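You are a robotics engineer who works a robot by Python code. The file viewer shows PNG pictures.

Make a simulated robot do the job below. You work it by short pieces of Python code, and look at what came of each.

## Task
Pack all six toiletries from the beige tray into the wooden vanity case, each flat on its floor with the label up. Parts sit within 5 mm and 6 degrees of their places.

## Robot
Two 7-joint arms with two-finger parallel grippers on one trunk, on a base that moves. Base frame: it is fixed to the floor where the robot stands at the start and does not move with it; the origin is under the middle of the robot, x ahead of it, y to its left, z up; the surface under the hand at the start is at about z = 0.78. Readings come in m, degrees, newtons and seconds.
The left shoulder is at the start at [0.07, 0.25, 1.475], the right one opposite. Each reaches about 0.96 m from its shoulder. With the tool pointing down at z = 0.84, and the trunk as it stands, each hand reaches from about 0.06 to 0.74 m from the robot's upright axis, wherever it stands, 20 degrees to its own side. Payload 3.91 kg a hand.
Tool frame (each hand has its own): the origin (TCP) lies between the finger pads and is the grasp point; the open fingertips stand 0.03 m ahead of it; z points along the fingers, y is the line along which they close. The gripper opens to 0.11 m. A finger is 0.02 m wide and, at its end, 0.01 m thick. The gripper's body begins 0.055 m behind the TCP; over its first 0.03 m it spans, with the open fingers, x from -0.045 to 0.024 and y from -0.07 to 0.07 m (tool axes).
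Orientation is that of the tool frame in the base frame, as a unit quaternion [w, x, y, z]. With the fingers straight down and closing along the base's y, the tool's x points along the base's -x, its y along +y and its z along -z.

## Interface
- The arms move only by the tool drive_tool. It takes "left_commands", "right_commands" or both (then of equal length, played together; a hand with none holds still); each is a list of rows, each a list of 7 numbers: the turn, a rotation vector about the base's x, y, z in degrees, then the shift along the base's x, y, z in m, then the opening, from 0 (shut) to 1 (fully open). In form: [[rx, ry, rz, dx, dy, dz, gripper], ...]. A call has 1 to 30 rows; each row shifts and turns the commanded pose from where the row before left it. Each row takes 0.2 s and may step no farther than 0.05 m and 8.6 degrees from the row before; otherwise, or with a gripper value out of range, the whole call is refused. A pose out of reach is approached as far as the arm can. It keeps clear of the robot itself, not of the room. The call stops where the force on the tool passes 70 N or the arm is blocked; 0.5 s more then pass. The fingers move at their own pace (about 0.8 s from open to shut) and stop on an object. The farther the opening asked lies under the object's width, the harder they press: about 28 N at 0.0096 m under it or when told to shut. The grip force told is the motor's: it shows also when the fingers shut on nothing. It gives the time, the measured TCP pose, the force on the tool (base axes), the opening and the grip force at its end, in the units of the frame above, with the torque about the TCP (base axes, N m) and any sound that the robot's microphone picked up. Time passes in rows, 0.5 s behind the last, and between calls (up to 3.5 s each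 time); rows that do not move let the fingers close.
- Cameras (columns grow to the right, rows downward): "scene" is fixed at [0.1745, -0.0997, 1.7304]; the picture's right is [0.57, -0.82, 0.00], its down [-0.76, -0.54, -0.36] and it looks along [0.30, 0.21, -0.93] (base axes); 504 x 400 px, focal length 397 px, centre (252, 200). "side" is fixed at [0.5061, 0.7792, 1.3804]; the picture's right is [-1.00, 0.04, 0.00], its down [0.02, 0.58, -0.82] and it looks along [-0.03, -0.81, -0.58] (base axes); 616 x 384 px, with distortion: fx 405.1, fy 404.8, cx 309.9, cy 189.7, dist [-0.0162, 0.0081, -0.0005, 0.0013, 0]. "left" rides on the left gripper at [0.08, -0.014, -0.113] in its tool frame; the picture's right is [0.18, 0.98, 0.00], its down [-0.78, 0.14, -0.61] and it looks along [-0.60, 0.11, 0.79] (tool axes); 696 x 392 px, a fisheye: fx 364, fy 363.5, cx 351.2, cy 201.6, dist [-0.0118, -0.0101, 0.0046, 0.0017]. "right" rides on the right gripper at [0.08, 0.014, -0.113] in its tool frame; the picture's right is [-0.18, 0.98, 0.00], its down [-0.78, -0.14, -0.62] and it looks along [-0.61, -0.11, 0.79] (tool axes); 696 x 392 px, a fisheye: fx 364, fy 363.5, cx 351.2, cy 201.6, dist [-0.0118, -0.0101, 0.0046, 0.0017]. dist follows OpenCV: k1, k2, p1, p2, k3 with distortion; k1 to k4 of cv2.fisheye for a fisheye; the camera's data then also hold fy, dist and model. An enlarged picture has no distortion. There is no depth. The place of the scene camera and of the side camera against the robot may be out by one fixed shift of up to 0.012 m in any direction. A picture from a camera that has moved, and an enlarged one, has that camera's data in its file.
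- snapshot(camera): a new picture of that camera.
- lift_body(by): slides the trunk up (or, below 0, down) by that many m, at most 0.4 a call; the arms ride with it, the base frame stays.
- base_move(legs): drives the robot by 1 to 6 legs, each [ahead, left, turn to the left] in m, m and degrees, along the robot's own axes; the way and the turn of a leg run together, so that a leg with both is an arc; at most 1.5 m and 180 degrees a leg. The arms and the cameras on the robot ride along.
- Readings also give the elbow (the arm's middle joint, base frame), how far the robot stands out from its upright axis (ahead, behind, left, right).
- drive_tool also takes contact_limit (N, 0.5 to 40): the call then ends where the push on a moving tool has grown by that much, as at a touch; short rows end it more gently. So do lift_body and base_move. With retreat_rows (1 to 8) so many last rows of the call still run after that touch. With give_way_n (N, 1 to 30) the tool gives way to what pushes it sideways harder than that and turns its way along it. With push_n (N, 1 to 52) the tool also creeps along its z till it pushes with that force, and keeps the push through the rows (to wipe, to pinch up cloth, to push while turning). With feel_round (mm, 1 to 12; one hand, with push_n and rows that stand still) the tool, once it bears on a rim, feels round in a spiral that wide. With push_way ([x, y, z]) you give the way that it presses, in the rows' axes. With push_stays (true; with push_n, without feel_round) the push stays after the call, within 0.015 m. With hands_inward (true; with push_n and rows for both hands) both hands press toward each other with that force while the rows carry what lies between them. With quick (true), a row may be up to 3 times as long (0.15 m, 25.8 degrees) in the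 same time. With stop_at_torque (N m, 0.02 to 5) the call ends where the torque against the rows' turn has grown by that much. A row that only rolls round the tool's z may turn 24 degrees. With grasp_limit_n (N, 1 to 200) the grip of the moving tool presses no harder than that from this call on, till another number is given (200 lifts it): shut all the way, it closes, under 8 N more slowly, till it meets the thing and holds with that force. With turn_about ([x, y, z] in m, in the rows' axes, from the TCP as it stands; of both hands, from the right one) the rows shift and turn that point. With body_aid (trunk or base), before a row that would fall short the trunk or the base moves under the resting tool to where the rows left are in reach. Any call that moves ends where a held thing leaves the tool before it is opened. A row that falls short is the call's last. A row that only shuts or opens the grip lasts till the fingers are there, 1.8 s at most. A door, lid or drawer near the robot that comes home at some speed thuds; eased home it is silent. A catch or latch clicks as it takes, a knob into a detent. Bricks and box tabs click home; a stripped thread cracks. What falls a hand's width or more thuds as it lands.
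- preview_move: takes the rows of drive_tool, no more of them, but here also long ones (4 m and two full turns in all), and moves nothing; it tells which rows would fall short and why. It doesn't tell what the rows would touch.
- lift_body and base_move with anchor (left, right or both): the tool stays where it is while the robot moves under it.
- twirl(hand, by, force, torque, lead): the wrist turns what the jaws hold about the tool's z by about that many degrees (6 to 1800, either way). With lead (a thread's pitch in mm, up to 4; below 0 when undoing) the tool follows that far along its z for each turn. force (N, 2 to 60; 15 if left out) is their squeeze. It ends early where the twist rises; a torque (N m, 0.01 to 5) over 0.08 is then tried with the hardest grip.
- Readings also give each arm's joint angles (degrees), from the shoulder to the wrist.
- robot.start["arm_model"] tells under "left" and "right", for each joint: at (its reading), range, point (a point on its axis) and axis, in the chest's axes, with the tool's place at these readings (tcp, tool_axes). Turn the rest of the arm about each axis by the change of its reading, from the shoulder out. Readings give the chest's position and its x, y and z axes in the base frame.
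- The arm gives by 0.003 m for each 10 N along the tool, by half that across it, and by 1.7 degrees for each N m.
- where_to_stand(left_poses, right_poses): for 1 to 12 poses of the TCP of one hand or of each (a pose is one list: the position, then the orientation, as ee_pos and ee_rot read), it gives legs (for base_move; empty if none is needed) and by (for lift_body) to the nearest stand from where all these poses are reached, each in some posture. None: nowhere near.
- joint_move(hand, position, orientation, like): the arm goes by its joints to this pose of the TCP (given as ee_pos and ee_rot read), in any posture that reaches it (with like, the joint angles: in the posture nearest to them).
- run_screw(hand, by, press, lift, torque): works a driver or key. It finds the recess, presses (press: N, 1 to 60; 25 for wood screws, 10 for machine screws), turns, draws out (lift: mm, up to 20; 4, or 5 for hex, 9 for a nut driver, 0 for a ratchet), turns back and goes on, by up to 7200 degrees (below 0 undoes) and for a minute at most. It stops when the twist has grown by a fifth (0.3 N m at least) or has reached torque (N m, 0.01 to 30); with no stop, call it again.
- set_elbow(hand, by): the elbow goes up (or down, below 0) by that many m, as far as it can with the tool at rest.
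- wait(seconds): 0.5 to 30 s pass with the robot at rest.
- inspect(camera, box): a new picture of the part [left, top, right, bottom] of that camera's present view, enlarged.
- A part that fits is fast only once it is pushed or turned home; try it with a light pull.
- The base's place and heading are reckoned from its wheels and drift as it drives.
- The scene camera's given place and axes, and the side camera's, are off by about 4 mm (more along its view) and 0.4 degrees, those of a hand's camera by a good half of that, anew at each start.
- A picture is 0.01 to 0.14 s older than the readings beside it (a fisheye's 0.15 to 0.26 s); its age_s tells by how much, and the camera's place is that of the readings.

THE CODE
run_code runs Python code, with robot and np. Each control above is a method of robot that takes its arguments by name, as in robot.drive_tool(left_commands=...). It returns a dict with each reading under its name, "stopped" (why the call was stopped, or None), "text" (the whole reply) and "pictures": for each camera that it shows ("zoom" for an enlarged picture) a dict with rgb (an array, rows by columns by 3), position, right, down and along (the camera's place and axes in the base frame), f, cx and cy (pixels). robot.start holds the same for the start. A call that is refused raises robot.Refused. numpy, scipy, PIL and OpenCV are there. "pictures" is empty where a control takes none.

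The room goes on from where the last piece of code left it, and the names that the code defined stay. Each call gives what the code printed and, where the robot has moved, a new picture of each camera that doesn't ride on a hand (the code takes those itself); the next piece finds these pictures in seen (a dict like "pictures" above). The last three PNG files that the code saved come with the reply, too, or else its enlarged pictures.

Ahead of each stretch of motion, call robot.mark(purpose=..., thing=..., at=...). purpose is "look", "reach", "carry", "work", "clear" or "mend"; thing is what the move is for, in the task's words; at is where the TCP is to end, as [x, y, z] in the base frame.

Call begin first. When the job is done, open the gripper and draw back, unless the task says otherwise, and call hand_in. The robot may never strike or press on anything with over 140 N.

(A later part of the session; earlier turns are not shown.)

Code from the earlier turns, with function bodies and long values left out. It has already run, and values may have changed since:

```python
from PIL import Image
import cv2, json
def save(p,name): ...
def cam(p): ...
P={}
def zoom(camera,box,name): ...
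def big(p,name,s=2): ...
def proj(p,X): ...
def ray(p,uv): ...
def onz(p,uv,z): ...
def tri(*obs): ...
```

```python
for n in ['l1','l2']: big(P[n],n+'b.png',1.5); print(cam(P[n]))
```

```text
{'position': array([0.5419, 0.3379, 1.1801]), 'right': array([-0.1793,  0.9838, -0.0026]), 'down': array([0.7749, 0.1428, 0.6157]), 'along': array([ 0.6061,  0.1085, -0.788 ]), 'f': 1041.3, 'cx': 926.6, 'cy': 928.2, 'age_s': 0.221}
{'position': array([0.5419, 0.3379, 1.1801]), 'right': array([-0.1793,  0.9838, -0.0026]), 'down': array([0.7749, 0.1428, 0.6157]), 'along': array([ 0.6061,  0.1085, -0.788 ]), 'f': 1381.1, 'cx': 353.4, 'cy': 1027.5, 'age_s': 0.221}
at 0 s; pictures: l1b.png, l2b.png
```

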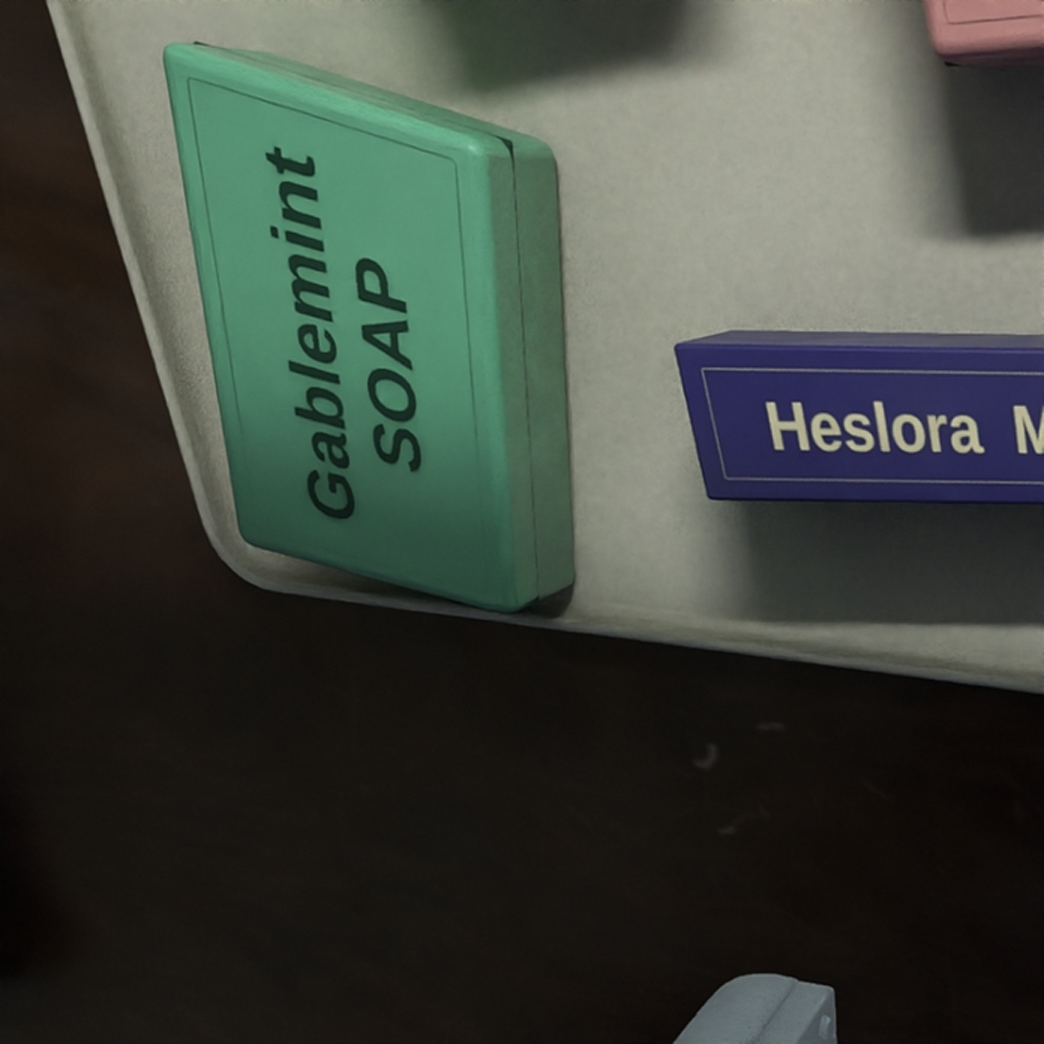

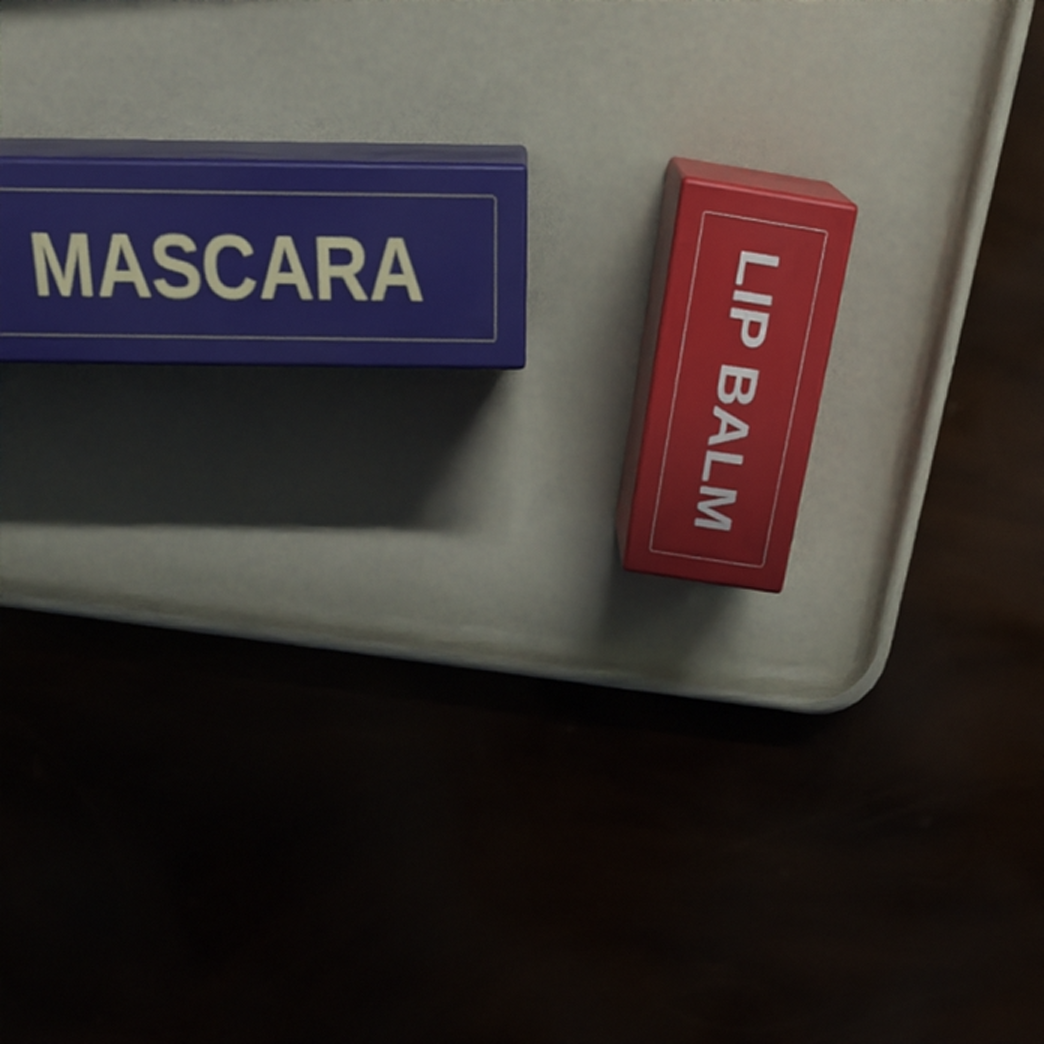

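```python
from scipy.optimize import least_squares
from scipy.spatial.transform import Rotation as Rot
OBS=[]
def add(pic,s,obj,spec):
    for c,(u,v) in spec.items():
        OBS.append((pic,obj,c,np.array([u/s,v/s])))
add('s1',2,'lip',{'++t':(262,144),'+-t':(357,192),'--t':(217,367),'-+t':(121,317),'--b':(235,449),'-+b':(143,397),'+-b':(372,277)})
add('d5',2,'lip',{'+-t':(305,318),'--t':(706,291),'-+t':(701,459),'++t':(291,488),'++b':(317,634),'-+b':(719,603)})
add('s1',2,'mas',{'++t':(361,322),'+-t':(920,555),'--t':(869,646),'-+t':(306,412),'--b':(870,724),'-+b':(326,491),'+-b':(921,636)})
add('d4',2,'mas',{'+-t':(437,93),'--t':(599,69)}); add('d5',2,'mas',{'++t':(511,184),'-+t':(694,152)})
add('s2',2,'eye',{'++t':(222,94),'+-t':(686,253),'--t':(587,456),'-+t':(120,294),'--b':(603,525),'-+b':(148,366)})
add('d3',2,'eye',{'+-t':(163,70),'--t':(472,2),'-+t':(678,515),'++t':(331,596),'++b':(338,739),'-+b':(672,654)})
add('s3',2,'too',{'++t':(148,146),'+-t':(803,528),'--t':(738,620),'-+t':(79,236),'--b':(742,678),'-+b':(107,303)})
add('d2',2,'too',{'+-t':(617,138),'--t':(764,127)}); add('d3',2,'too',{'++t':(742,305),'-+t':(905,295),'++b':(738,447),'-+b':(894,435)})
add('s4',2,'pow',{'++t':(183,428),'+-t':(424,493),'--t':(350,710),'-+t':(102,645),'--b':(354,775)})
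add('d2',2,'pow',{'+-t':(171,218),'--t':(465,145),'-+t':(578,345),'++t':(272,420),'++b':(277,565),'-+b':(574,486)})
add('s4',2,'soap',{'++t':(703,103),'+-t':(895,240),'--t':(657,500),'-+t':(464,358),'--b':(657,564),'-+b':(467,424)})
add('d1',2,'soap',{'+-t':(224,133),'--t':(683,147),'-+t':(647,352),'++t':(162,337),'++b':(182,476),'-+b':(653,490)})
add('s5',2,'out',{'++t':(433,68),'-+t':(90,609),'-+b':(90,637)})
add('s5',2,'inn',{'++t':(450,130),'-+t':(160,594),'++b':(447,165)})
add('d6',2,'out',{'+-t':(261,44),'--t':(798,22),'-+t':(955,598),'++t':(309,630),'++b':(315,744),'-+b':(948,710)})
add('d6',2,'inn',{'--t':(764,42),'-+t':(910,577),'++t':(353,603),'+-b':(311,126),'--b':(763,107)})
add('s6',2,'sock',{'++t':(394,148),'+-t':(509,214),'--t':(443,324),'-+t':(326,259),'--b':(432,347),'-+b':(314,279)})
add('d6',2,'sock',{'+-t':(582,284),'--t':(701,279),'-+t':(712,340),'++t':(592,345),'++b':(592,427),'-+b':(708,422)})
add('r1',1.5,'out',{'--t':(68,139),'+-t':(361,835)}); add('r1',1.5,'inn',{'--t':(146,180),'+-t':(389,783),'+-b':(401,754)})
add('r1',1.5,'sock',{'--t':(800,212),'-+t':(948,176),'++t':(969,338),'+-t':(833,377)})
add('r2',1.5,'out',{'++t':(806,619)}); add('r2',1.5,'inn',{'++t':(756,582),'++b':(729,559)})
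add('r3',1.5,'too',{'--t':(412,262),'+-t':(385,369),'--b':(337,270),'+-b':(315,367)})
add('r3',1.5,'pow',{'--t':(354,465),'-+t':(553,372),'++t':(528,537),'+-t':(349,617),'--b':(289,457),'+-b':(291,595)})
add('r3',1.5,'eye',{'--t':(676,420),'+-t':(632,583),'--b':(581,411),'+-b':(546,566)})
add('r3',1.5,'mas',{'--t':(414,745),'+-t':(399,803),'-+t':(845,622),'++t':(811,689),'--b':(349,718),'+-b':(338,770),'-+b':(746,601)})
add('r3',1.5,'lip',{'--t':(922,602),'-+t':(1010,583),'+-t':(826,744),'--b':(816,583)})
add('r3',1.5,'soap',{'--t':(203,713),'-+t':(350,696),'++t':(263,881),'+-t':(137,890),'--b':(160,685),'+-b':(103,858)})
add('l1',1.5,'soap',{'--t':(162,44),'-+t':(492,148),'++t':(515,615),'+-t':(240,541),'-+b':(555,147),'++b':(576,583)})
add('l1',1.5,'mas',{'--t':(675,345),'+-t':(708,499),'--b':(728,330)})
add('l2',1.5,'mas',{'-+t':(527,165),'++t':(525,369),'-+b':(526,146)})
add('l2',1.5,'lip',{'--t':(683,177),'-+t':(858,206),'++t':(781,593),'+-t':(623,569),'--b':(671,156),'-+b':(830,182)})
names=['lip','mas','eye','too','pow','soap','out','inn','sock']
def corner(b,c):
    x,y,a,lx,ly,z0,z1=b
    sx=1 if c[0]=='+' else -1; sy=1 if c[1]=='+' else -1
    ca,sa=np.cos(a),np.sin(a)
    return np.array([x+ca*sx*lx/2-sa*sy*ly/2,y+sa*sx*lx/2+ca*sy*ly/2,z1 if c[2]=='t' else z0])
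def corr(p,d):
    q=dict(p); Rm=Rot.from_rotvec(d[3:]).as_matrix()
    q['position']=p['position']+d[:3]
    for k in('right','down','along'): q[k]=Rm@p[k]
    return q
x0=[]
for n in names:
    pts=np.array([onz(P[o[0]],o[3],0.81) for o in OBS if o[1]==n and o[2][2]=='t'])
    x0+=[*pts.mean(0)[:2],0,np.ptp(pts[:,0]),np.ptp(pts[:,1]),0.78,0.81]
x0=np.r_[x0,np.zeros(24)]
ci={'s':0,'d':1,'r':2,'l':3}
def res(x):
    B={n:x[7*i:7*i+7] for i,n in enumerate(names)}; D=x[63:].reshape(4,6)
    Q={k:corr(P[k],D[ci[k[0]]]) for k in set(o[0] for o in OBS)}
    r=[]
    for pic,n,c,uv in OBS: r+=list((proj(Q[pic],corner(B[n],c))[0]-uv)/1.5)
    r+=list(D[0,:3]/.009)+list(D[1,:3]/.009)+list(D[2,:3]/.0015)+list(D[3,:3]/.0015)
    r+=list(D[:2,3:].ravel()/np.radians(.35))+list(D[2:,3:].ravel()/np.radians(.2))
    for n in names[1:6]: r.append((B[n][5]-B['lip'][5])/.0002)
    r+=[(B['out'][6]-B['inn'][6])/.0002,(B['sock'][5]-B['inn'][5])/.0002,(B['out'][2]-B['inn'][2])/.001,(B['sock'][2]-B['inn'][2])/.001]
    return np.array(r)
s=least_squares(res,x0,loss='soft_l1',x_scale=0.001)
B={n:s.x[7*i:7*i+7].copy() for i,n in enumerate(names)}; D=s.x[63:].reshape(4,6)
np.set_printoptions(precision=4,suppress=True,linewidth=150)
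for n in names: b=B[n]; print(n,b[:2],'yaw %.1f'%np.degrees(b[2]),'size',b[3:5]*1000,'z',b[5:],'h %.1f'%((b[6]-b[5])*1000))
print(D[:,:3]*1000,np.degrees(D[:,3:]))
rr=res(s.x)[:2*len(OBS)].reshape(-1,2)*1.5; print(np.sqrt((rr**2).mean()))
for o,e in zip(OBS,rr):
    if np.hypot(*e)>3.5: print(o[:3],e)
```

```text
lip [0.5924 0.3801] yaw 2.6 size [53.9731 26.0814] z [0.7864 0.8189] h 32.4
mas [0.5929 0.2774] yaw 9.6 size [ 25.907  137.6005] z [0.7864 0.8192] h 32.8
eye [0.5007 0.303 ] yaw 14.3 size [ 52.7873 108.117 ] z [0.7864 0.8191] h 32.7
too [0.4405 0.2279] yaw 3.1 size [ 25.3483 164.1459] z [0.7864 0.8187] h 32.3
pow [0.5011 0.181 ] yaw 18.3 size [52.7573 53.2096] z [0.7865 0.8188] h 32.3
soap [0.6046 0.1458] yaw -4.8 size [80.8079 53.3622] z [0.7865 0.8183] h 31.8
out [ 0.4604 -0.1176] yaw 2.6 size [132.2787 243.7638] z [0.7832 0.8118] h 28.6
inn [ 0.4598 -0.1173] yaw 2.6 size [113.8958 223.5918] z [0.7945 0.8117] h 17.3
sock [ 0.4458 -0.1042] yaw 2.6 size [26.0679 25.8492] z [0.7945 0.8158] h 21.4
[[ 3.9603 -2.7724 -7.4563]
 [ 2.1663  0.4921 -3.5371]
 [ 0.6571 -0.3763 -0.7725]
 [-0.8832  0.4431  1.2014]] [[-0.3687  0.1288  0.0731]
 [-0.172   0.1302 -0.0246]
 [ 0.0045  0.1542 -0.0566]
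 [ 0.1905  0.0146 -0.08  ]]
1.0357404522329914
('s5', 'out', '-+t') [ 1.6274 -3.538 ]
('s5', 'inn', '++b') [-2.1924 -2.8116]
('r3', 'too', '--t') [3.7038 1.9144]
('l1', 'soap', '-+t') [-6.5531 -2.2521]
at 0 s; pictures: none, as the robot has not moved
```

```python
pcs={'lip':(1,2),'mas':(1,5),'eye':(2,4),'too':(1,6),'pow':(2,2),'soap':(2,3)}
sols=[]
def solve(g,left,pl):
    if not left: sols.append(dict(pl)); return
    j,i=next((j,i) for j in range(8) for i in range(4) if g[j][i]=='.')
    for n in left:
        for w,h in {pcs[n],pcs[n][::-1]}:
            if i+w<=4 and j+h<=8 and all(g[j+b][i+a]=='.' for a in range(w) for b in range(h)):
                g2=[r[:] for r in g]
                for a in range(w):
                    for b in range(h): g2[j+b][i+a]=n[0]
                solve(g2,[m for m in left if m!=n],pl+[(n,(i,j,w,h))])
g=[['.']*4 for _ in range(8)]; g[4][1]='#'
solve(g,list(pcs),[])
for s_ in sols:
    gg=[r[:] for r in g]
    for n,(i,j,w,h) in s_.items():
        for a in range(w):
            for b in range(h): gg[j+b][i+a]=n[0]
    print(s_); print('\n'.join(''.join(r) for r in gg[::-1])); print()
```

```text
{'mas': (0, 0, 1, 5), 'eye': (1, 0, 2, 4), 'too': (3, 0, 1, 6), 'lip': (2, 4, 1, 2), 'soap': (0, 5, 2, 3), 'pow': (2, 6, 2, 2)}
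sspp
sspp
sslt
m#lt
meet
meet
meet
meet
at 0 s; pictures: none, as the robot has not moved
```

```python
S=robot.start['pictures']
for uv in [(345,318),(305,395),(325,355)]: print('floor/wall',onz(S['scene'],uv,0))
for uv in [(385,262),(500,235),(560,285),(610,277)]: print('side floor/wall',onz(S['side'],uv,0))
for uv in [(489,143),(86,150),(200,20)]: print('table',onz(S['scene'],uv,0.78))
for uv in [(335,137),(140,142)]: print('table side',onz(S['side'],uv,0.78))
R0=Rot.from_quat([0,1,0,0])
def quat(psi):
    q=(Rot.from_euler('z',psi,degrees=True)*R0).as_quat(); return [q[3],q[0],q[1],q[2]]
p0=np.array(robot.start['left_ee_pos'])
way=[((0.592,0.38,0.837),-87),((0.592,0.38,0.92),-87),((0.473,-0.09,0.92),2.6),((0.473,-0.09,0.845),2.6),((0.473,-0.09,0.92),2.6),((0.44,0.228,0.837),-87),((0.5,-0.145,0.9),-87),((0.5,-0.145,0.845),-87),((0.42,-0.16,0.845),-87),((0.43,-0.05,0.845),2.6),((0.605,0.146,0.837),-95)]
rows=[];pp=p0;ps=0
for p,a in way:
    rows.append([0,0,a-ps,*(np.array(p)-pp),0.7]);pp=np.array(p);ps=a
r=robot.preview_move(left_commands=rows); print(r['text'])
big(S['scene'],'a.png',2); big(S['side'],'b.png',2)
```

```text
floor/wall [ 0.5124 -0.3386  0.    ]
floor/wall [ 0.1702 -0.3566  0.    ]
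floor/wall [ 0.3406 -0.345   0.    ]
side floor/wall [ 0.098  -0.5624  0.    ]
side floor/wall [-0.524  -0.7264  0.    ]
side floor/wall [-0.6504 -0.3891  0.    ]
side floor/wall [-0.9028 -0.4252  0.    ]
table [ 0.9808 -0.3206  0.78  ]
table [0.3374 0.5607 0.78  ]
table [0.8746 0.588  0.78  ]
table side [ 0.3815 -0.3489  0.78  ]
table side [ 0.9855 -0.3418  0.78  ]
left hand would fall short: row 3, 4, 5, 6, 7, 8, 9, 10, 11 (row 3: the arm would meet the other arm; short by 0.079 m and 14.0 degrees; another posture of the arm reaches the last pose; with body_aid the robot looks for a place from which the rows are in reach)
at 0 s; pictures: scene, side, a.png, b.png
```

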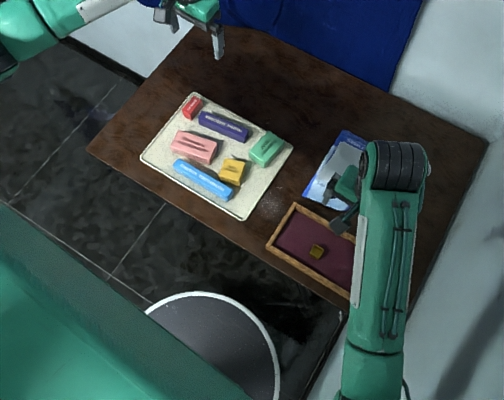

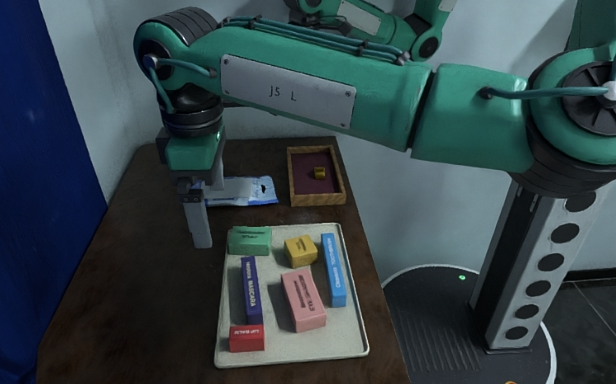

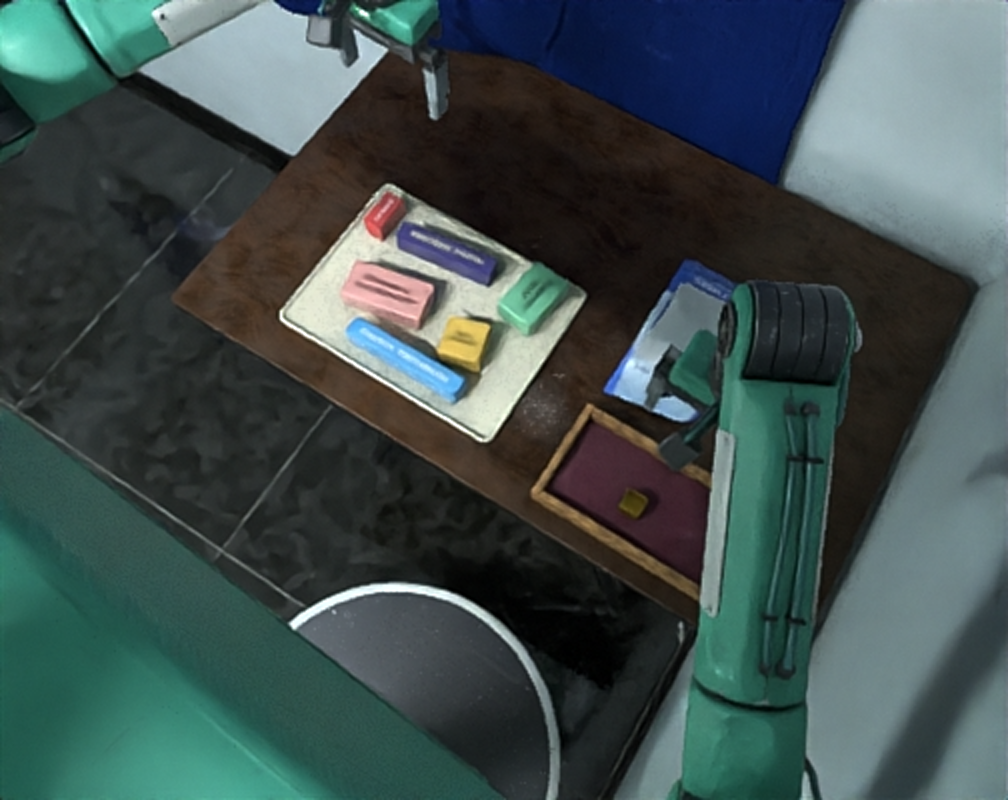

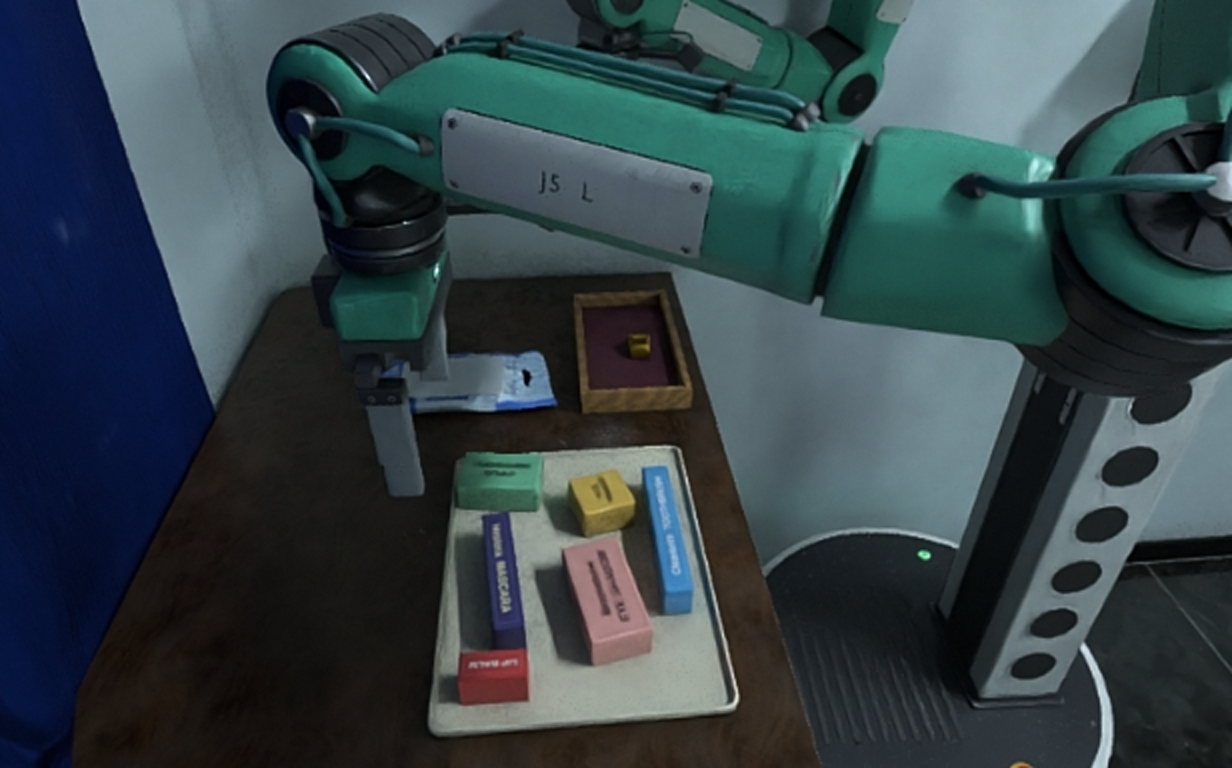

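```python
zoom('scene',[270,290,400,400],'sw'); zoom('side',[500,230,616,310],'dw'); zoom('side',[110,60,360,200],'dw2')
for n in ['sw','dw','dw2']:
    im=np.asarray(P[n]['rgb']).astype(float); im=255*(im/255)**0.6
    Image.fromarray(cv2.resize(im.astype(np.uint8),None,fx=2,fy=2)).save(n+'b.png')
```

```text
at 0 s; pictures: swb.png, dwb.png, dw2b.png
```

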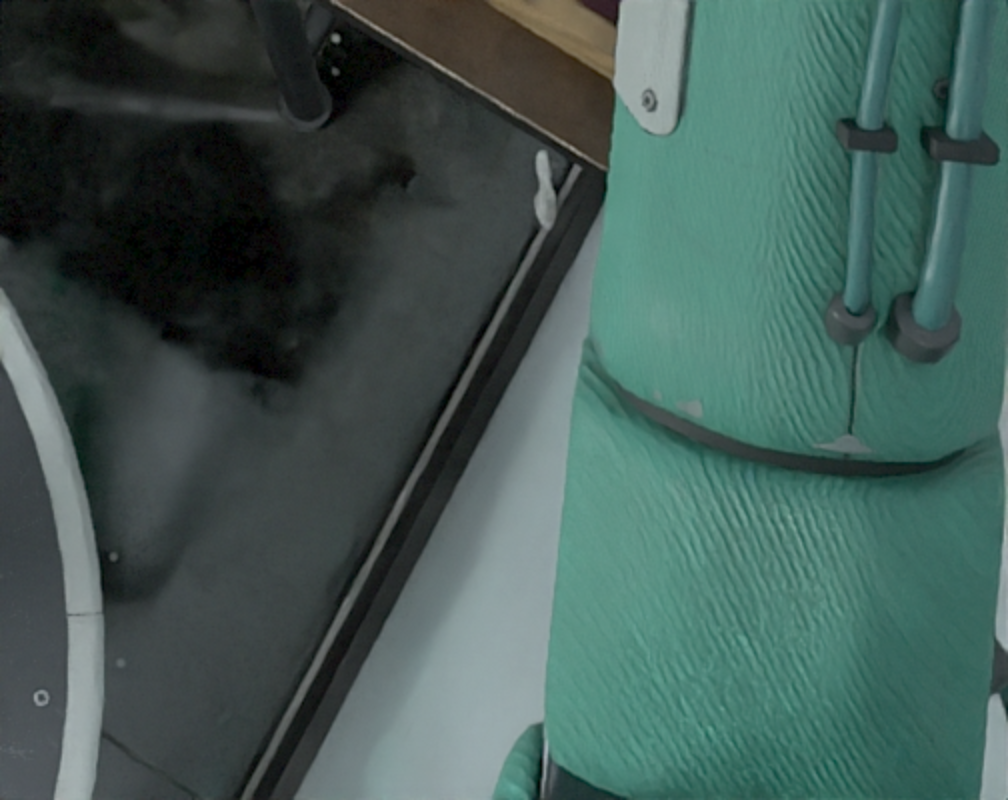

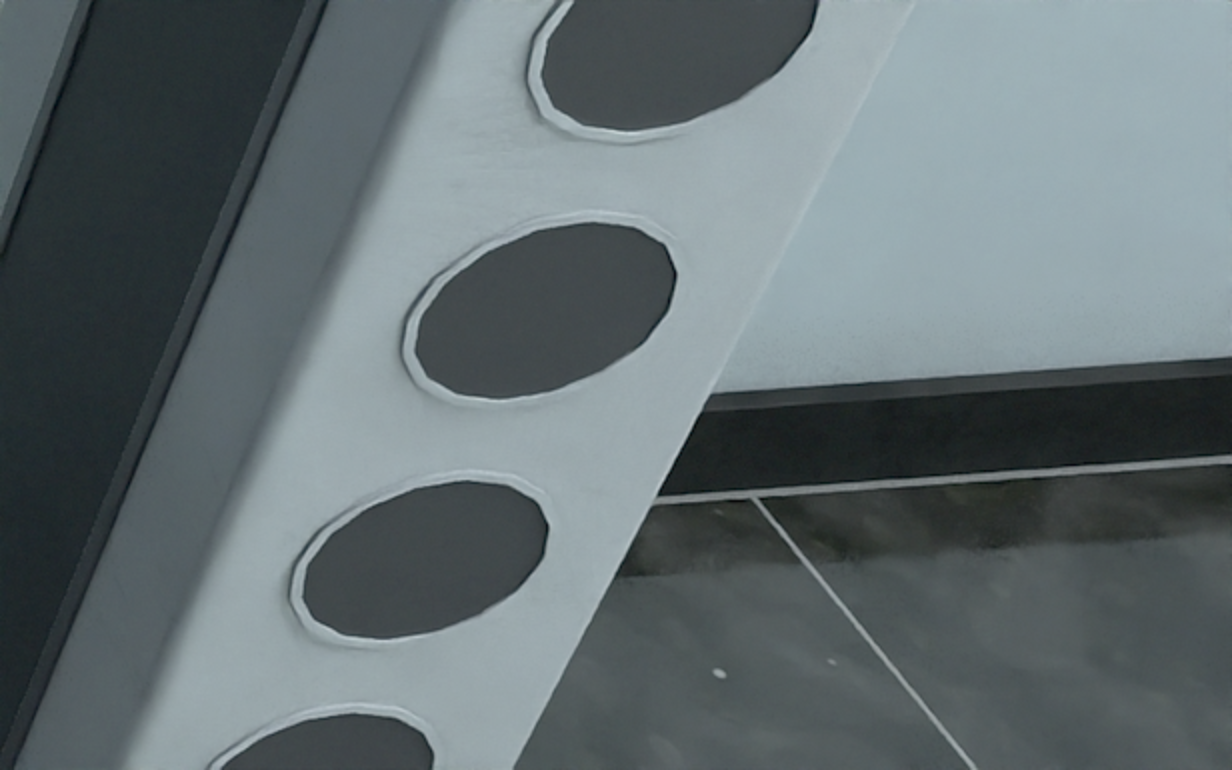

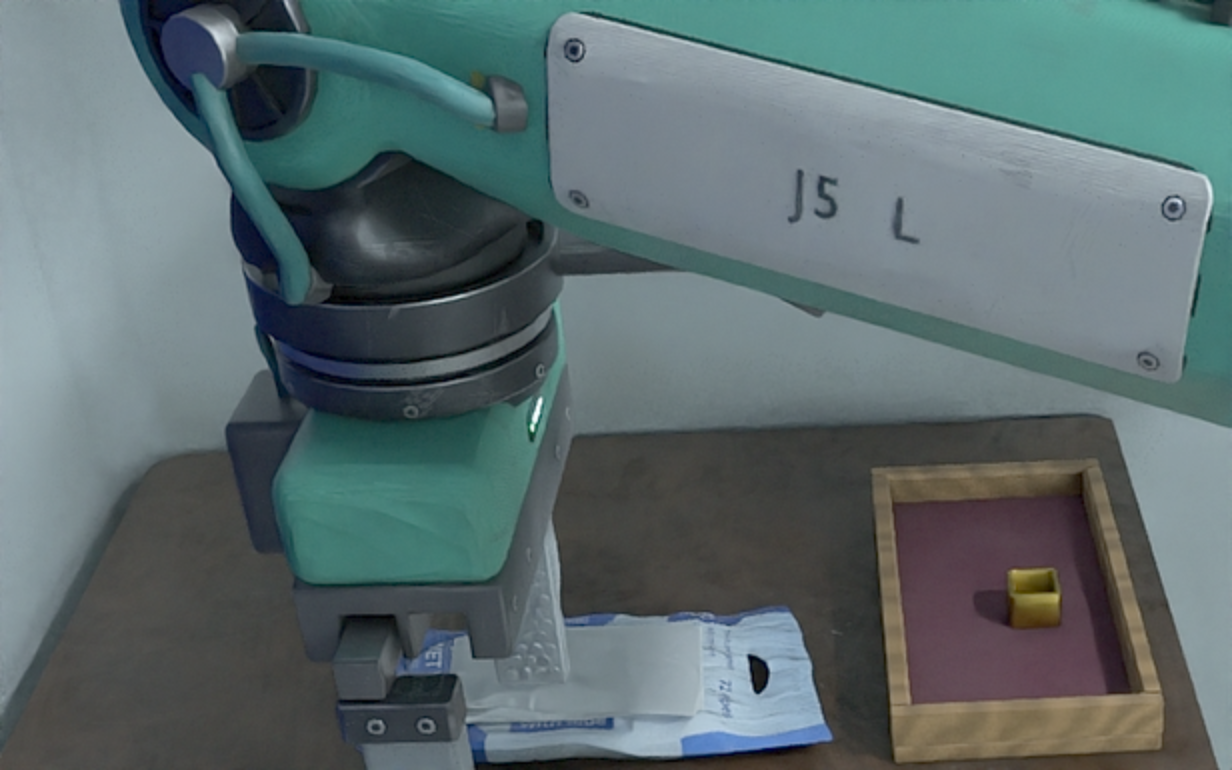

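```python
qs=corr(P['sw'],D[0]); qd=corr(P['dw'],D[1])
for uv in [(577,167),(400,505),(250,795)]: print('floor line',onz(qs,np.array(uv)/2,0))
for uv in [(660,500),(1230,461)]: print('floor line side',onz(qd,np.array(uv)/2,0))
for z in (0.06,0.07,0.08,0.09):
    print(z,[onz(qs,np.array(uv)/2,z)[:2] for uv in [(600,215),(295,795)]],[onz(qd,np.array(uv)/2,z)[:2] for uv in [(712,394),(1230,358)]])
AM=robot.start['arm_model']
def fk(hand,q,chest=np.array([0.005,0,1.474])):
    m=AM[hand]; Rm=np.eye(3); t=np.zeros(3); pts=[]
    for i in range(7):
        pt=np.array(m['point'][i]); pts.append(Rm@pt+t+chest)
        Ri=Rot.from_rotvec(np.array(m['axis'][i])/np.linalg.norm(m['axis'][i])*np.radians(q[i]-m['at'][i])).as_matrix()
        t=Rm@(pt-Ri@pt)+t; Rm=Rm@Ri
    return Rm@np.array(m['tcp'])+t+chest, Rm@np.array(m['tool_axes']).T, np.array(pts)
print(fk('right',AM['right']['at']))
```

```text
floor line [ 0.5291 -0.341   0.    ]
floor line [ 0.3161 -0.3523  0.    ]
floor line [ 0.1468 -0.3621  0.    ]
floor line side [-0.6751 -0.4107  0.    ]
floor line side [-0.9582 -0.4238  0.    ]
0.06 [array([ 0.502 , -0.3561]), array([ 0.1612, -0.3721])] [array([-0.6829, -0.4205]), array([-0.9371, -0.4333])]
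0.07 [array([ 0.5   , -0.3546]), array([ 0.1613, -0.3705])] [array([-0.6739, -0.4114]), array([-0.9261, -0.4241])]
0.08 [array([ 0.4981, -0.353 ]), array([ 0.1614, -0.3688])] [array([-0.6648, -0.4023]), array([-0.9152, -0.4148])]
0.09 [array([ 0.4961, -0.3515]), array([ 0.1615, -0.3672])] [array([-0.6558, -0.3932]), array([-0.9042, -0.4056])]
(array([ 0.4823, -0.1285,  1.0416]), array([[-1.    ,  0.0002,  0.0053],
       [ 0.0002,  1.    ,  0.0008],
       [-0.0053,  0.0008, -1.    ]]), array([[ 0.0701, -0.1758,  1.4744],
       [ 0.0701, -0.2514,  1.4743],
       [ 0.0984, -0.2678,  1.3589],
       [ 0.1821, -0.2974,  1.0926],
       [ 0.2844, -0.2435,  1.1251],
       [ 0.4813, -0.1287,  1.2316],
       [ 0.4816, -0.1286,  1.1766]]))
at 0 s; pictures: none, as the robot has not moved
```

```python
q0=np.array(AM['right']['at']); q1=np.array([-38,2,-4,126,0,-62,0.])
for t in np.linspace(0,1,7):
    q=q0+(q1-q0)*t; p,Rm,pts=fk('right',q)
    w=lambda X:X[1]-(-0.381+0.054*X[0])
    print(round(t,2),'tcp',p,'z',Rm[:,2],'y',Rm[:,1],'elbow',pts[3],'wall %.3f'%w(pts[3]),'wrist',pts[5],'wall %.3f'%w(pts[5]))
p,Rm,pts=fk('right',q1)
c=dict(P['r0']); c['position']=p+Rm@np.array([0.08,0.014,-0.113])
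for k,v in dict(right=[-0.18,0.98,0],down=[-0.78,-0.14,-0.62],along=[-0.61,-0.11,0.79]).items(): c[k]=Rm@np.array(v)
print(proj(c,[corner(B['out'],k) for k in('--t','-+t','++t','+-t')]))
```

```text
0.0 tcp [ 0.4823 -0.1285  1.0416] z [ 0.0053  0.0008 -1.    ] y [0.0002 1.     0.0008] elbow [ 0.1821 -0.2974  1.0926] wall 0.074 wrist [ 0.4813 -0.1287  1.2316] wall 0.226
0.17 tcp [ 0.4565 -0.1282  1.0096] z [ 0.0704  0.0864 -0.9938] y [-0.021   0.9961  0.0851] elbow [ 0.1244 -0.2917  1.0796] wall 0.083 wrist [ 0.4431 -0.1447  1.1984] wall 0.212
0.33 tcp [ 0.4286 -0.1348  0.9837] z [ 0.1435  0.1419 -0.9794] y [-0.0352  0.9898  0.1382] elbow [ 0.0652 -0.286   1.0754] wall 0.091 wrist [ 0.4013 -0.1618  1.1697] wall 0.197
0.5 tcp [ 0.3984 -0.1486  0.9637] z [ 0.2213  0.1641 -0.9613] y [-0.0453  0.9864  0.1579] elbow [ 0.0059 -0.2804  1.0801] wall 0.100 wrist [ 0.3563 -0.1798  1.1464] wall 0.182
0.67 tcp [ 0.3655 -0.1691  0.95  ] z [ 0.2993  0.1531 -0.9418] y [-0.0537  0.9882  0.1436] elbow [-0.0522 -0.2748  1.0937] wall 0.109 wrist [ 0.3087 -0.1982  1.129 ] wall 0.166
0.83 tcp [ 0.33   -0.1953  0.9431] z [ 0.3729  0.1124 -0.9211] y [-0.0629  0.9934  0.0957] elbow [-0.1076 -0.2692  1.1159] wall 0.118 wrist [ 0.2592 -0.2167  1.1181] wall 0.150
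1.0 tcp [ 0.2921 -0.2258  0.9439] z [ 0.4385  0.0481 -0.8974] y [-0.0763  0.997   0.0161] elbow [-0.1592 -0.2636  1.1463] wall 0.126 wrist [ 0.2088 -0.235   1.1144] wall 0.135
[[328.4075 111.2529]
 [586.1341  85.0047]
 [546.4942 158.4912]
 [349.8655 185.6934]]
at 0 s; pictures: none, as the robot has not moved
```

```python
q1=np.array([-45,2,-4,133,0,-62,0.])
p,Rm,pts=fk('right',q1); print(p,pts[3])
qq=Rot.from_matrix(Rm).as_quat()
robot.mark(purpose='clear',thing='right arm, out of the way of the vanity case',at=[float(v) for v in p])
r=robot.joint_move(hand='right',position=[float(v) for v in p],orientation=[float(qq[3]),float(qq[0]),float(qq[1]),float(qq[2])],like=[float(v) for v in q1])
print(r['text']); LAST=r
rr_=robot.preview_move(left_commands=rows); print(rr_['text'])
```

```text
[ 0.2539 -0.225   0.9745] [-0.1975 -0.2636  1.1767]
time_s: 3.6
left_ee_pos: [0.6216, 0.3533, 1.069]
left_ee_rot: [-0.002, 0.0, 1.0, 0.0]
left_wrist_force: [-0.2, -0.3, -0.6]
left_ft_torque: [-0.01, -0.02, -0.01]
left_grip_width: 0.1103
left_finger_force: 0.1
left_joint angles: [37.8, 38.9, -38.4, 83.8, 50.8, -96.0, 24.5]
left_elbow: [0.2752, 0.4942, 1.234]
right_ee_pos: [0.2528, -0.2248, 0.975]
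right_ee_rot: [0.224, -0.034, 0.974, 0.021]
right_wrist_force: [-0.3, -0.7, -0.2]
right_ft_torque: [0.04, 0.04, 0.03]
right_grip_width: 0.1102
right_finger_force: 0.0
right_joint angles: [-45.1, 3.2, -4.3, 133.1, 0.3, -61.7, 1.0]
right_elbow: [-0.1973, -0.2696, 1.179]
trunk travel left (down, up): [-0.91, 0.03]
robot x, y, heading: [-0.0012, 0.0032, 0.2]
stands out: [0.674, 0.29, 0.579, 0.324]
chest position: [0.001, 0.0012, 1.4745]
chest axes: [[1.0, 0.0, -0.0018], [0.0, 1.0, -0.0009], [0.0018, 0.0009, 1.0]]
every row is in reach
at 4 s; pictures: scene, side
```

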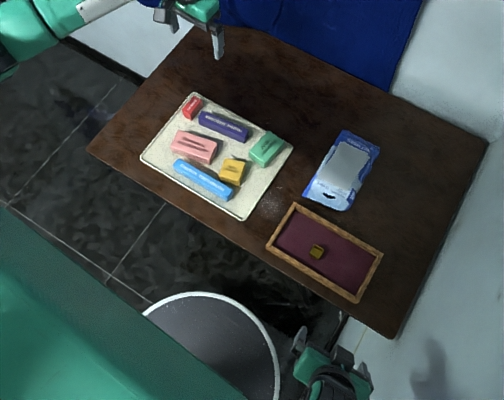

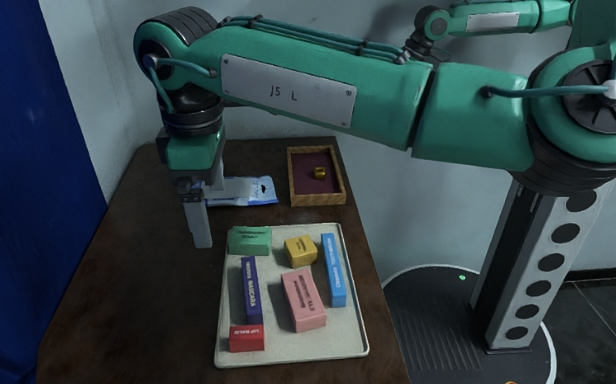

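```python
def bright(p,name,s=2,g=0.65):
    im=np.asarray(p['rgb']).astype(float); im=255*(im/255)**g
    Image.fromarray(cv2.resize(im.astype(np.uint8),None,fx=s,fy=s,interpolation=cv2.INTER_CUBIC)).save(name)
zoom('scene',[308,238,392,304],'s7')
r=robot.snapshot(camera='right'); P['r4']=r['pictures']['right']
uv=proj(P['r4'],[corner(B['out'],k) for k in('--t','-+t','++t','+-t')]); print(uv)
lo=uv.min(0)-8; hi=uv.max(0)+14
zoom('right',[int(lo[0]),int(lo[1]),int(hi[0]),int(hi[1])],'r5')
bright(P['s7'],'a.png'); bright(P['r4'],'b.png',1.5); bright(P['r5'],'c.png',2)
```

```text
[[328.1542 113.5397]
 [558.0281  86.448 ]
 [527.2067 153.2725]
 [347.3221 179.5683]]
at 4 s; pictures: a.png, b.png, c.png
```

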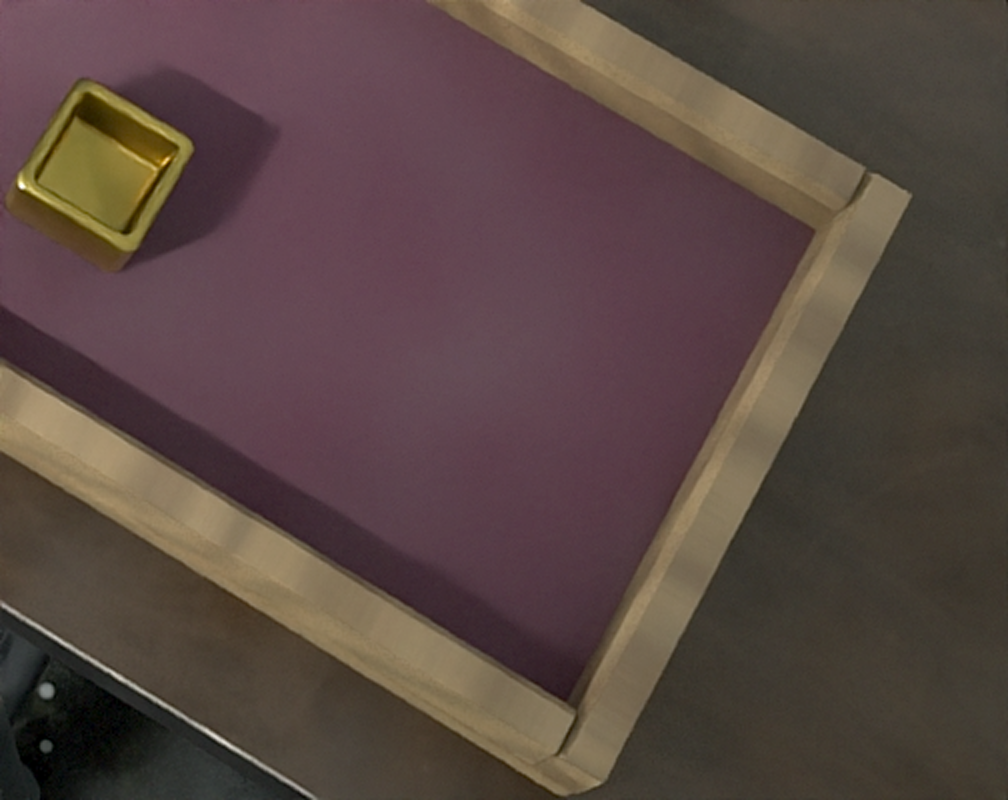

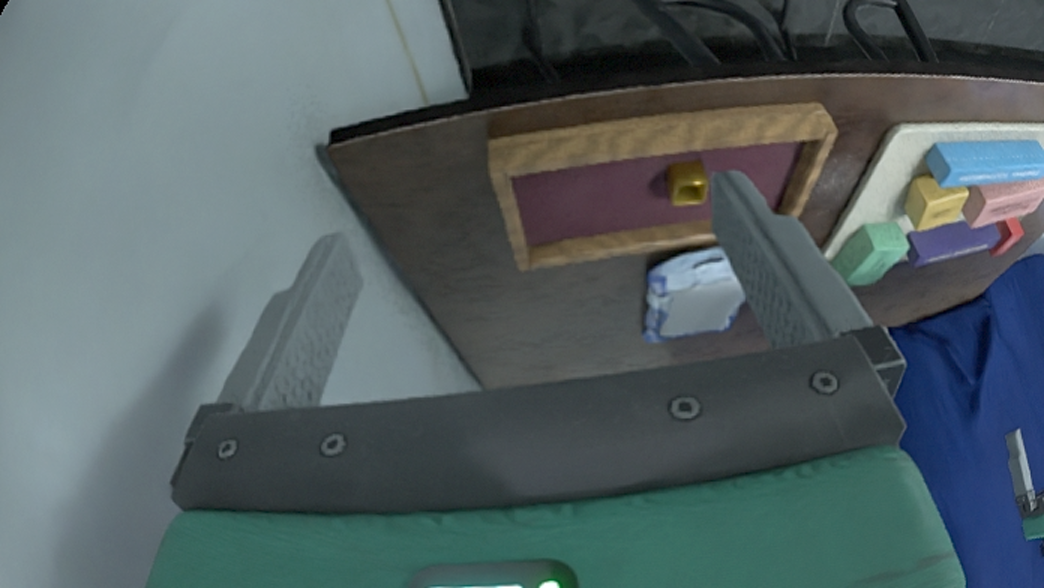

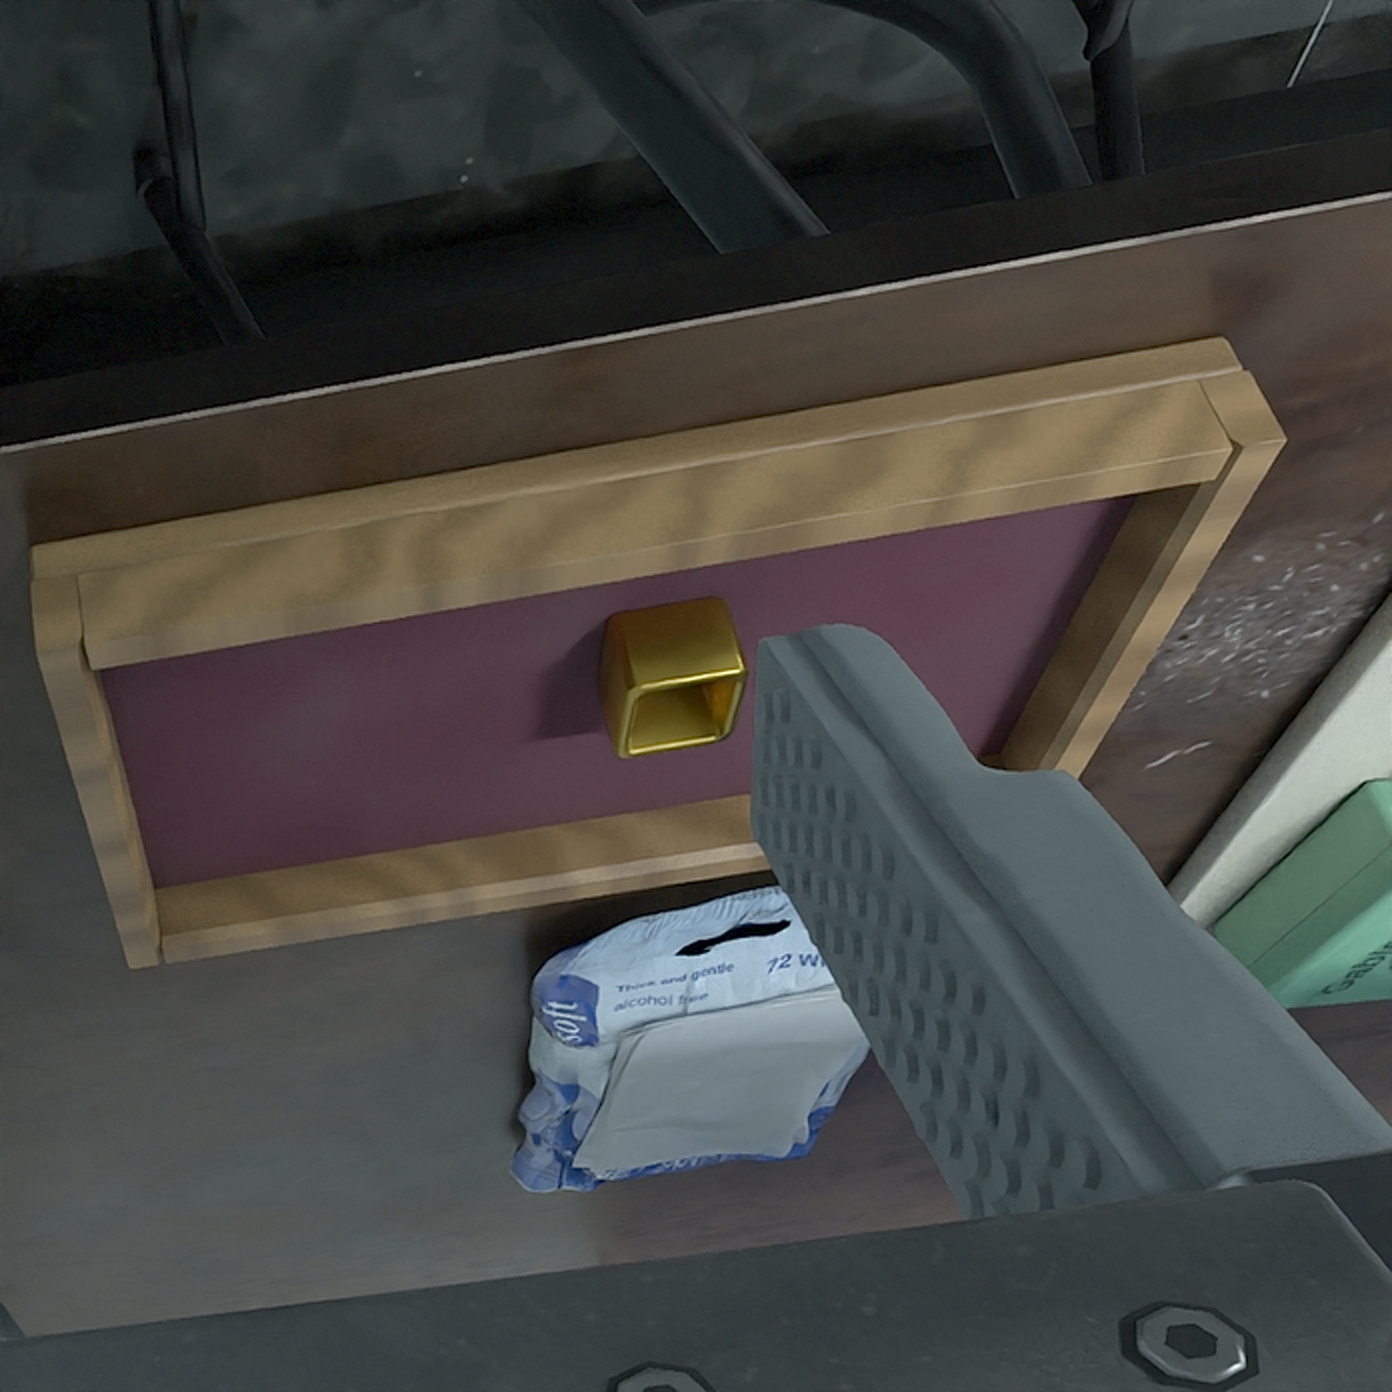

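```python
add('r5',2,'out',{'--b':(30,546),'-+b':(1225,337),'--t':(36,651),'-+t':(1287,439),'+-t':(130,969)})
add('r5',2,'inn',{'+-b':(154,890),'++b':(999,755)})
add('r5',2,'seam',{'--b':(77,576),'-+b':(1199,381)})
add('r5',2,'sock',{'--b':(607,614),'-+b':(724,594),'--t':(624,686),'-+t':(749,668),'+-t':(617,760),'++t':(733,742)})
add('s7',2,'out',{'+-t':(912,193),'--t':(608,781)}); add('s7',2,'inn',{'+-b':(816,230)})
add('s7',2,'sock',{'++t':(83,76),'+-t':(197,142),'--t':(131,252),'-+t':(14,187)})
OBS=[o for o in OBS if not(o[1]=='inn' and o[2][2]=='t') and not (o[0]=='s5' and o[2]=='-+t' and o[1]=='out')]
def corrc(p,d,e=np.zeros(6)):
    A=np.c_[p['right'],p['down'],p['along']]
    return corr(p,np.r_[A@d[:3],A@d[3:]]+e)
def posekey(p): return tuple(np.round(p['position'],4))
items=names[:6]
def unpack(x):
    Bx={n:x[7*i:7*i+7] for i,n in enumerate(items)}
    cx,cy,a,ox,oy,ix,iy,zt,zf,zw,su,sv,ss,zs,zb=x[42:57]
    Bx['out']=np.array([cx,cy,a,ox,oy,zt,zw]);Bx['inn']=np.array([cx,cy,a,ix,iy,zf,zw]);Bx['seam']=np.array([cx,cy,a,ox,iy,zb,zw])
    Bx['sock']=np.array([cx+np.cos(a)*su-np.sin(a)*sv,cy+np.sin(a)*su+np.cos(a)*sv,a,ss,ss,zf,zs])
    return Bx
def bundle(verbose=True):
    global B,DC,EP,XB
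    pk=sorted(set(posekey(P[o[0]]) for o in OBS if o[0][0] in 'lr'))
    pics=sorted(set(o[0] for o in OBS)); byp={k:[o for o in OBS if o[0]==k] for k in pics}
    def cams(x):
        Dd=x[57:81].reshape(4,6);E=x[81:].reshape(-1,6)
        return {k:corrc(P[k],Dd[ci[k[0]]],E[pk.index(posekey(P[k]))] if k[0] in 'lr' else np.zeros(6)) for k in pics},Dd,E
    def res(x):
        Bx=unpack(x);Q,Dd,E=cams(x);r=[]
        for k in pics:
            sg=np.array([max(1.2,P[k]['f']*0.0003/np.linalg.norm(corner(Bx[o[1]],o[2])-P[k]['position'])) for o in byp[k]])[:,None]
            r+=list(((proj(Q[k],[corner(Bx[o[1]],o[2]) for o in byp[k]])-np.array([o[3] for o in byp[k]]))/sg).ravel())
        r+=list(Dd[:2,:3].ravel()/.009)+list(Dd[2:,:3].ravel()/.0015)+list(Dd[:2,3:].ravel()/np.radians(.35))+list(Dd[2:,3:].ravel()/np.radians(.2))
        r+=list(E[:,:3].ravel()/.0004)+list(E[:,3:].ravel()/np.radians(.08))
        for n in items[1:]: r+=[(Bx[n][5]-Bx['lip'][5])/.0002]
        return np.array(r)
    x=np.r_[XB,np.zeros(6*len(pk))]
    s=least_squares(res,x,loss='soft_l1',x_scale=0.001)
    XB=s.x[:81].copy();B=unpack(s.x);Q,DC,E=cams(s.x);EP=dict(zip(pk,E))
    if verbose:
        for n in B: b=B[n]; print(n,b[:2],'yaw %.2f'%np.degrees(b[2]),'size',np.round(b[3:5]*1000,1),'z',b[5:],'h %.1f'%((b[6]-b[5])*1000))
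        print('socket uv',XB[52:54]*1000); print(np.c_[DC[:,:3]*1000,np.degrees(DC[:,3:])]); print(np.c_[E[:,:3]*1000,np.degrees(E[:,3:])])
        for o in OBS:
            e=proj(Q[o[0]],corner(B[o[1]],o[2]))[0]-o[3]
            if np.hypot(*e)>3.5: print(o[:3],e)
XB=np.r_[np.concatenate([B[n] for n in items]),0.46,-0.1175,0.045,.132,.244,.112,.224,.783,.794,.812,-.014,.014,.026,.816,.792,np.zeros(24)]
bundle()
```

```text
lip [0.5915 0.3811] yaw 2.63 size [54.2 26.2] z [0.7854 0.8178] h 32.5
mas [0.5921 0.2779] yaw 9.59 size [ 26.  138.1] z [0.7853 0.8182] h 32.9
eye [0.4996 0.3037] yaw 14.32 size [ 52.9 108.5] z [0.7854 0.8182] h 32.8
too [0.4393 0.2283] yaw 3.18 size [ 25.4 164.7] z [0.7853 0.8178] h 32.5
pow [0.5001 0.1812] yaw 18.32 size [52.9 53.4] z [0.7854 0.8178] h 32.4
soap [0.6039 0.1459] yaw -4.79 size [81.1 53.5] z [0.7855 0.8174] h 31.9
out [ 0.4593 -0.1182] yaw 2.63 size [132.4 244.3] z [0.7825 0.8113] h 28.8
inn [ 0.4593 -0.1182] yaw 2.63 size [112.4 224.4] z [0.7937 0.8113] h 17.6
seam [ 0.4593 -0.1182] yaw 2.63 size [132.4 224.4] z [0.7932 0.8113] h 18.1
sock [ 0.4447 -0.1049] yaw 2.63 size [26. 26.] z [0.7937 0.815 ] h 21.3
socket uv [-14.0331  13.8815]
[[ 3.161   0.6445  4.0736 -0.417   0.2297 -0.1711]
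 [-0.3135  4.5349 -0.5494  0.2309  0.0398 -0.086 ]
 [-0.8478 -0.169   0.84    0.3034  0.0049 -0.0107]
 [ 1.0479 -0.299  -2.2583 -0.0167  0.1485  0.1638]]
[[ 0.0212  0.2472 -0.1789 -0.0023  0.0374  0.0523]
 [ 0.0549 -0.3405  0.1252 -0.0151 -0.0088 -0.041 ]
 [-0.0827  0.0478  0.0576  0.0293  0.0023 -0.0042]]
('r3', 'too', '--t') [3.7186 1.7702]
('l1', 'soap', '-+t') [-6.5236 -2.2159]
at 4 s; pictures: none, as the robot has not moved
```

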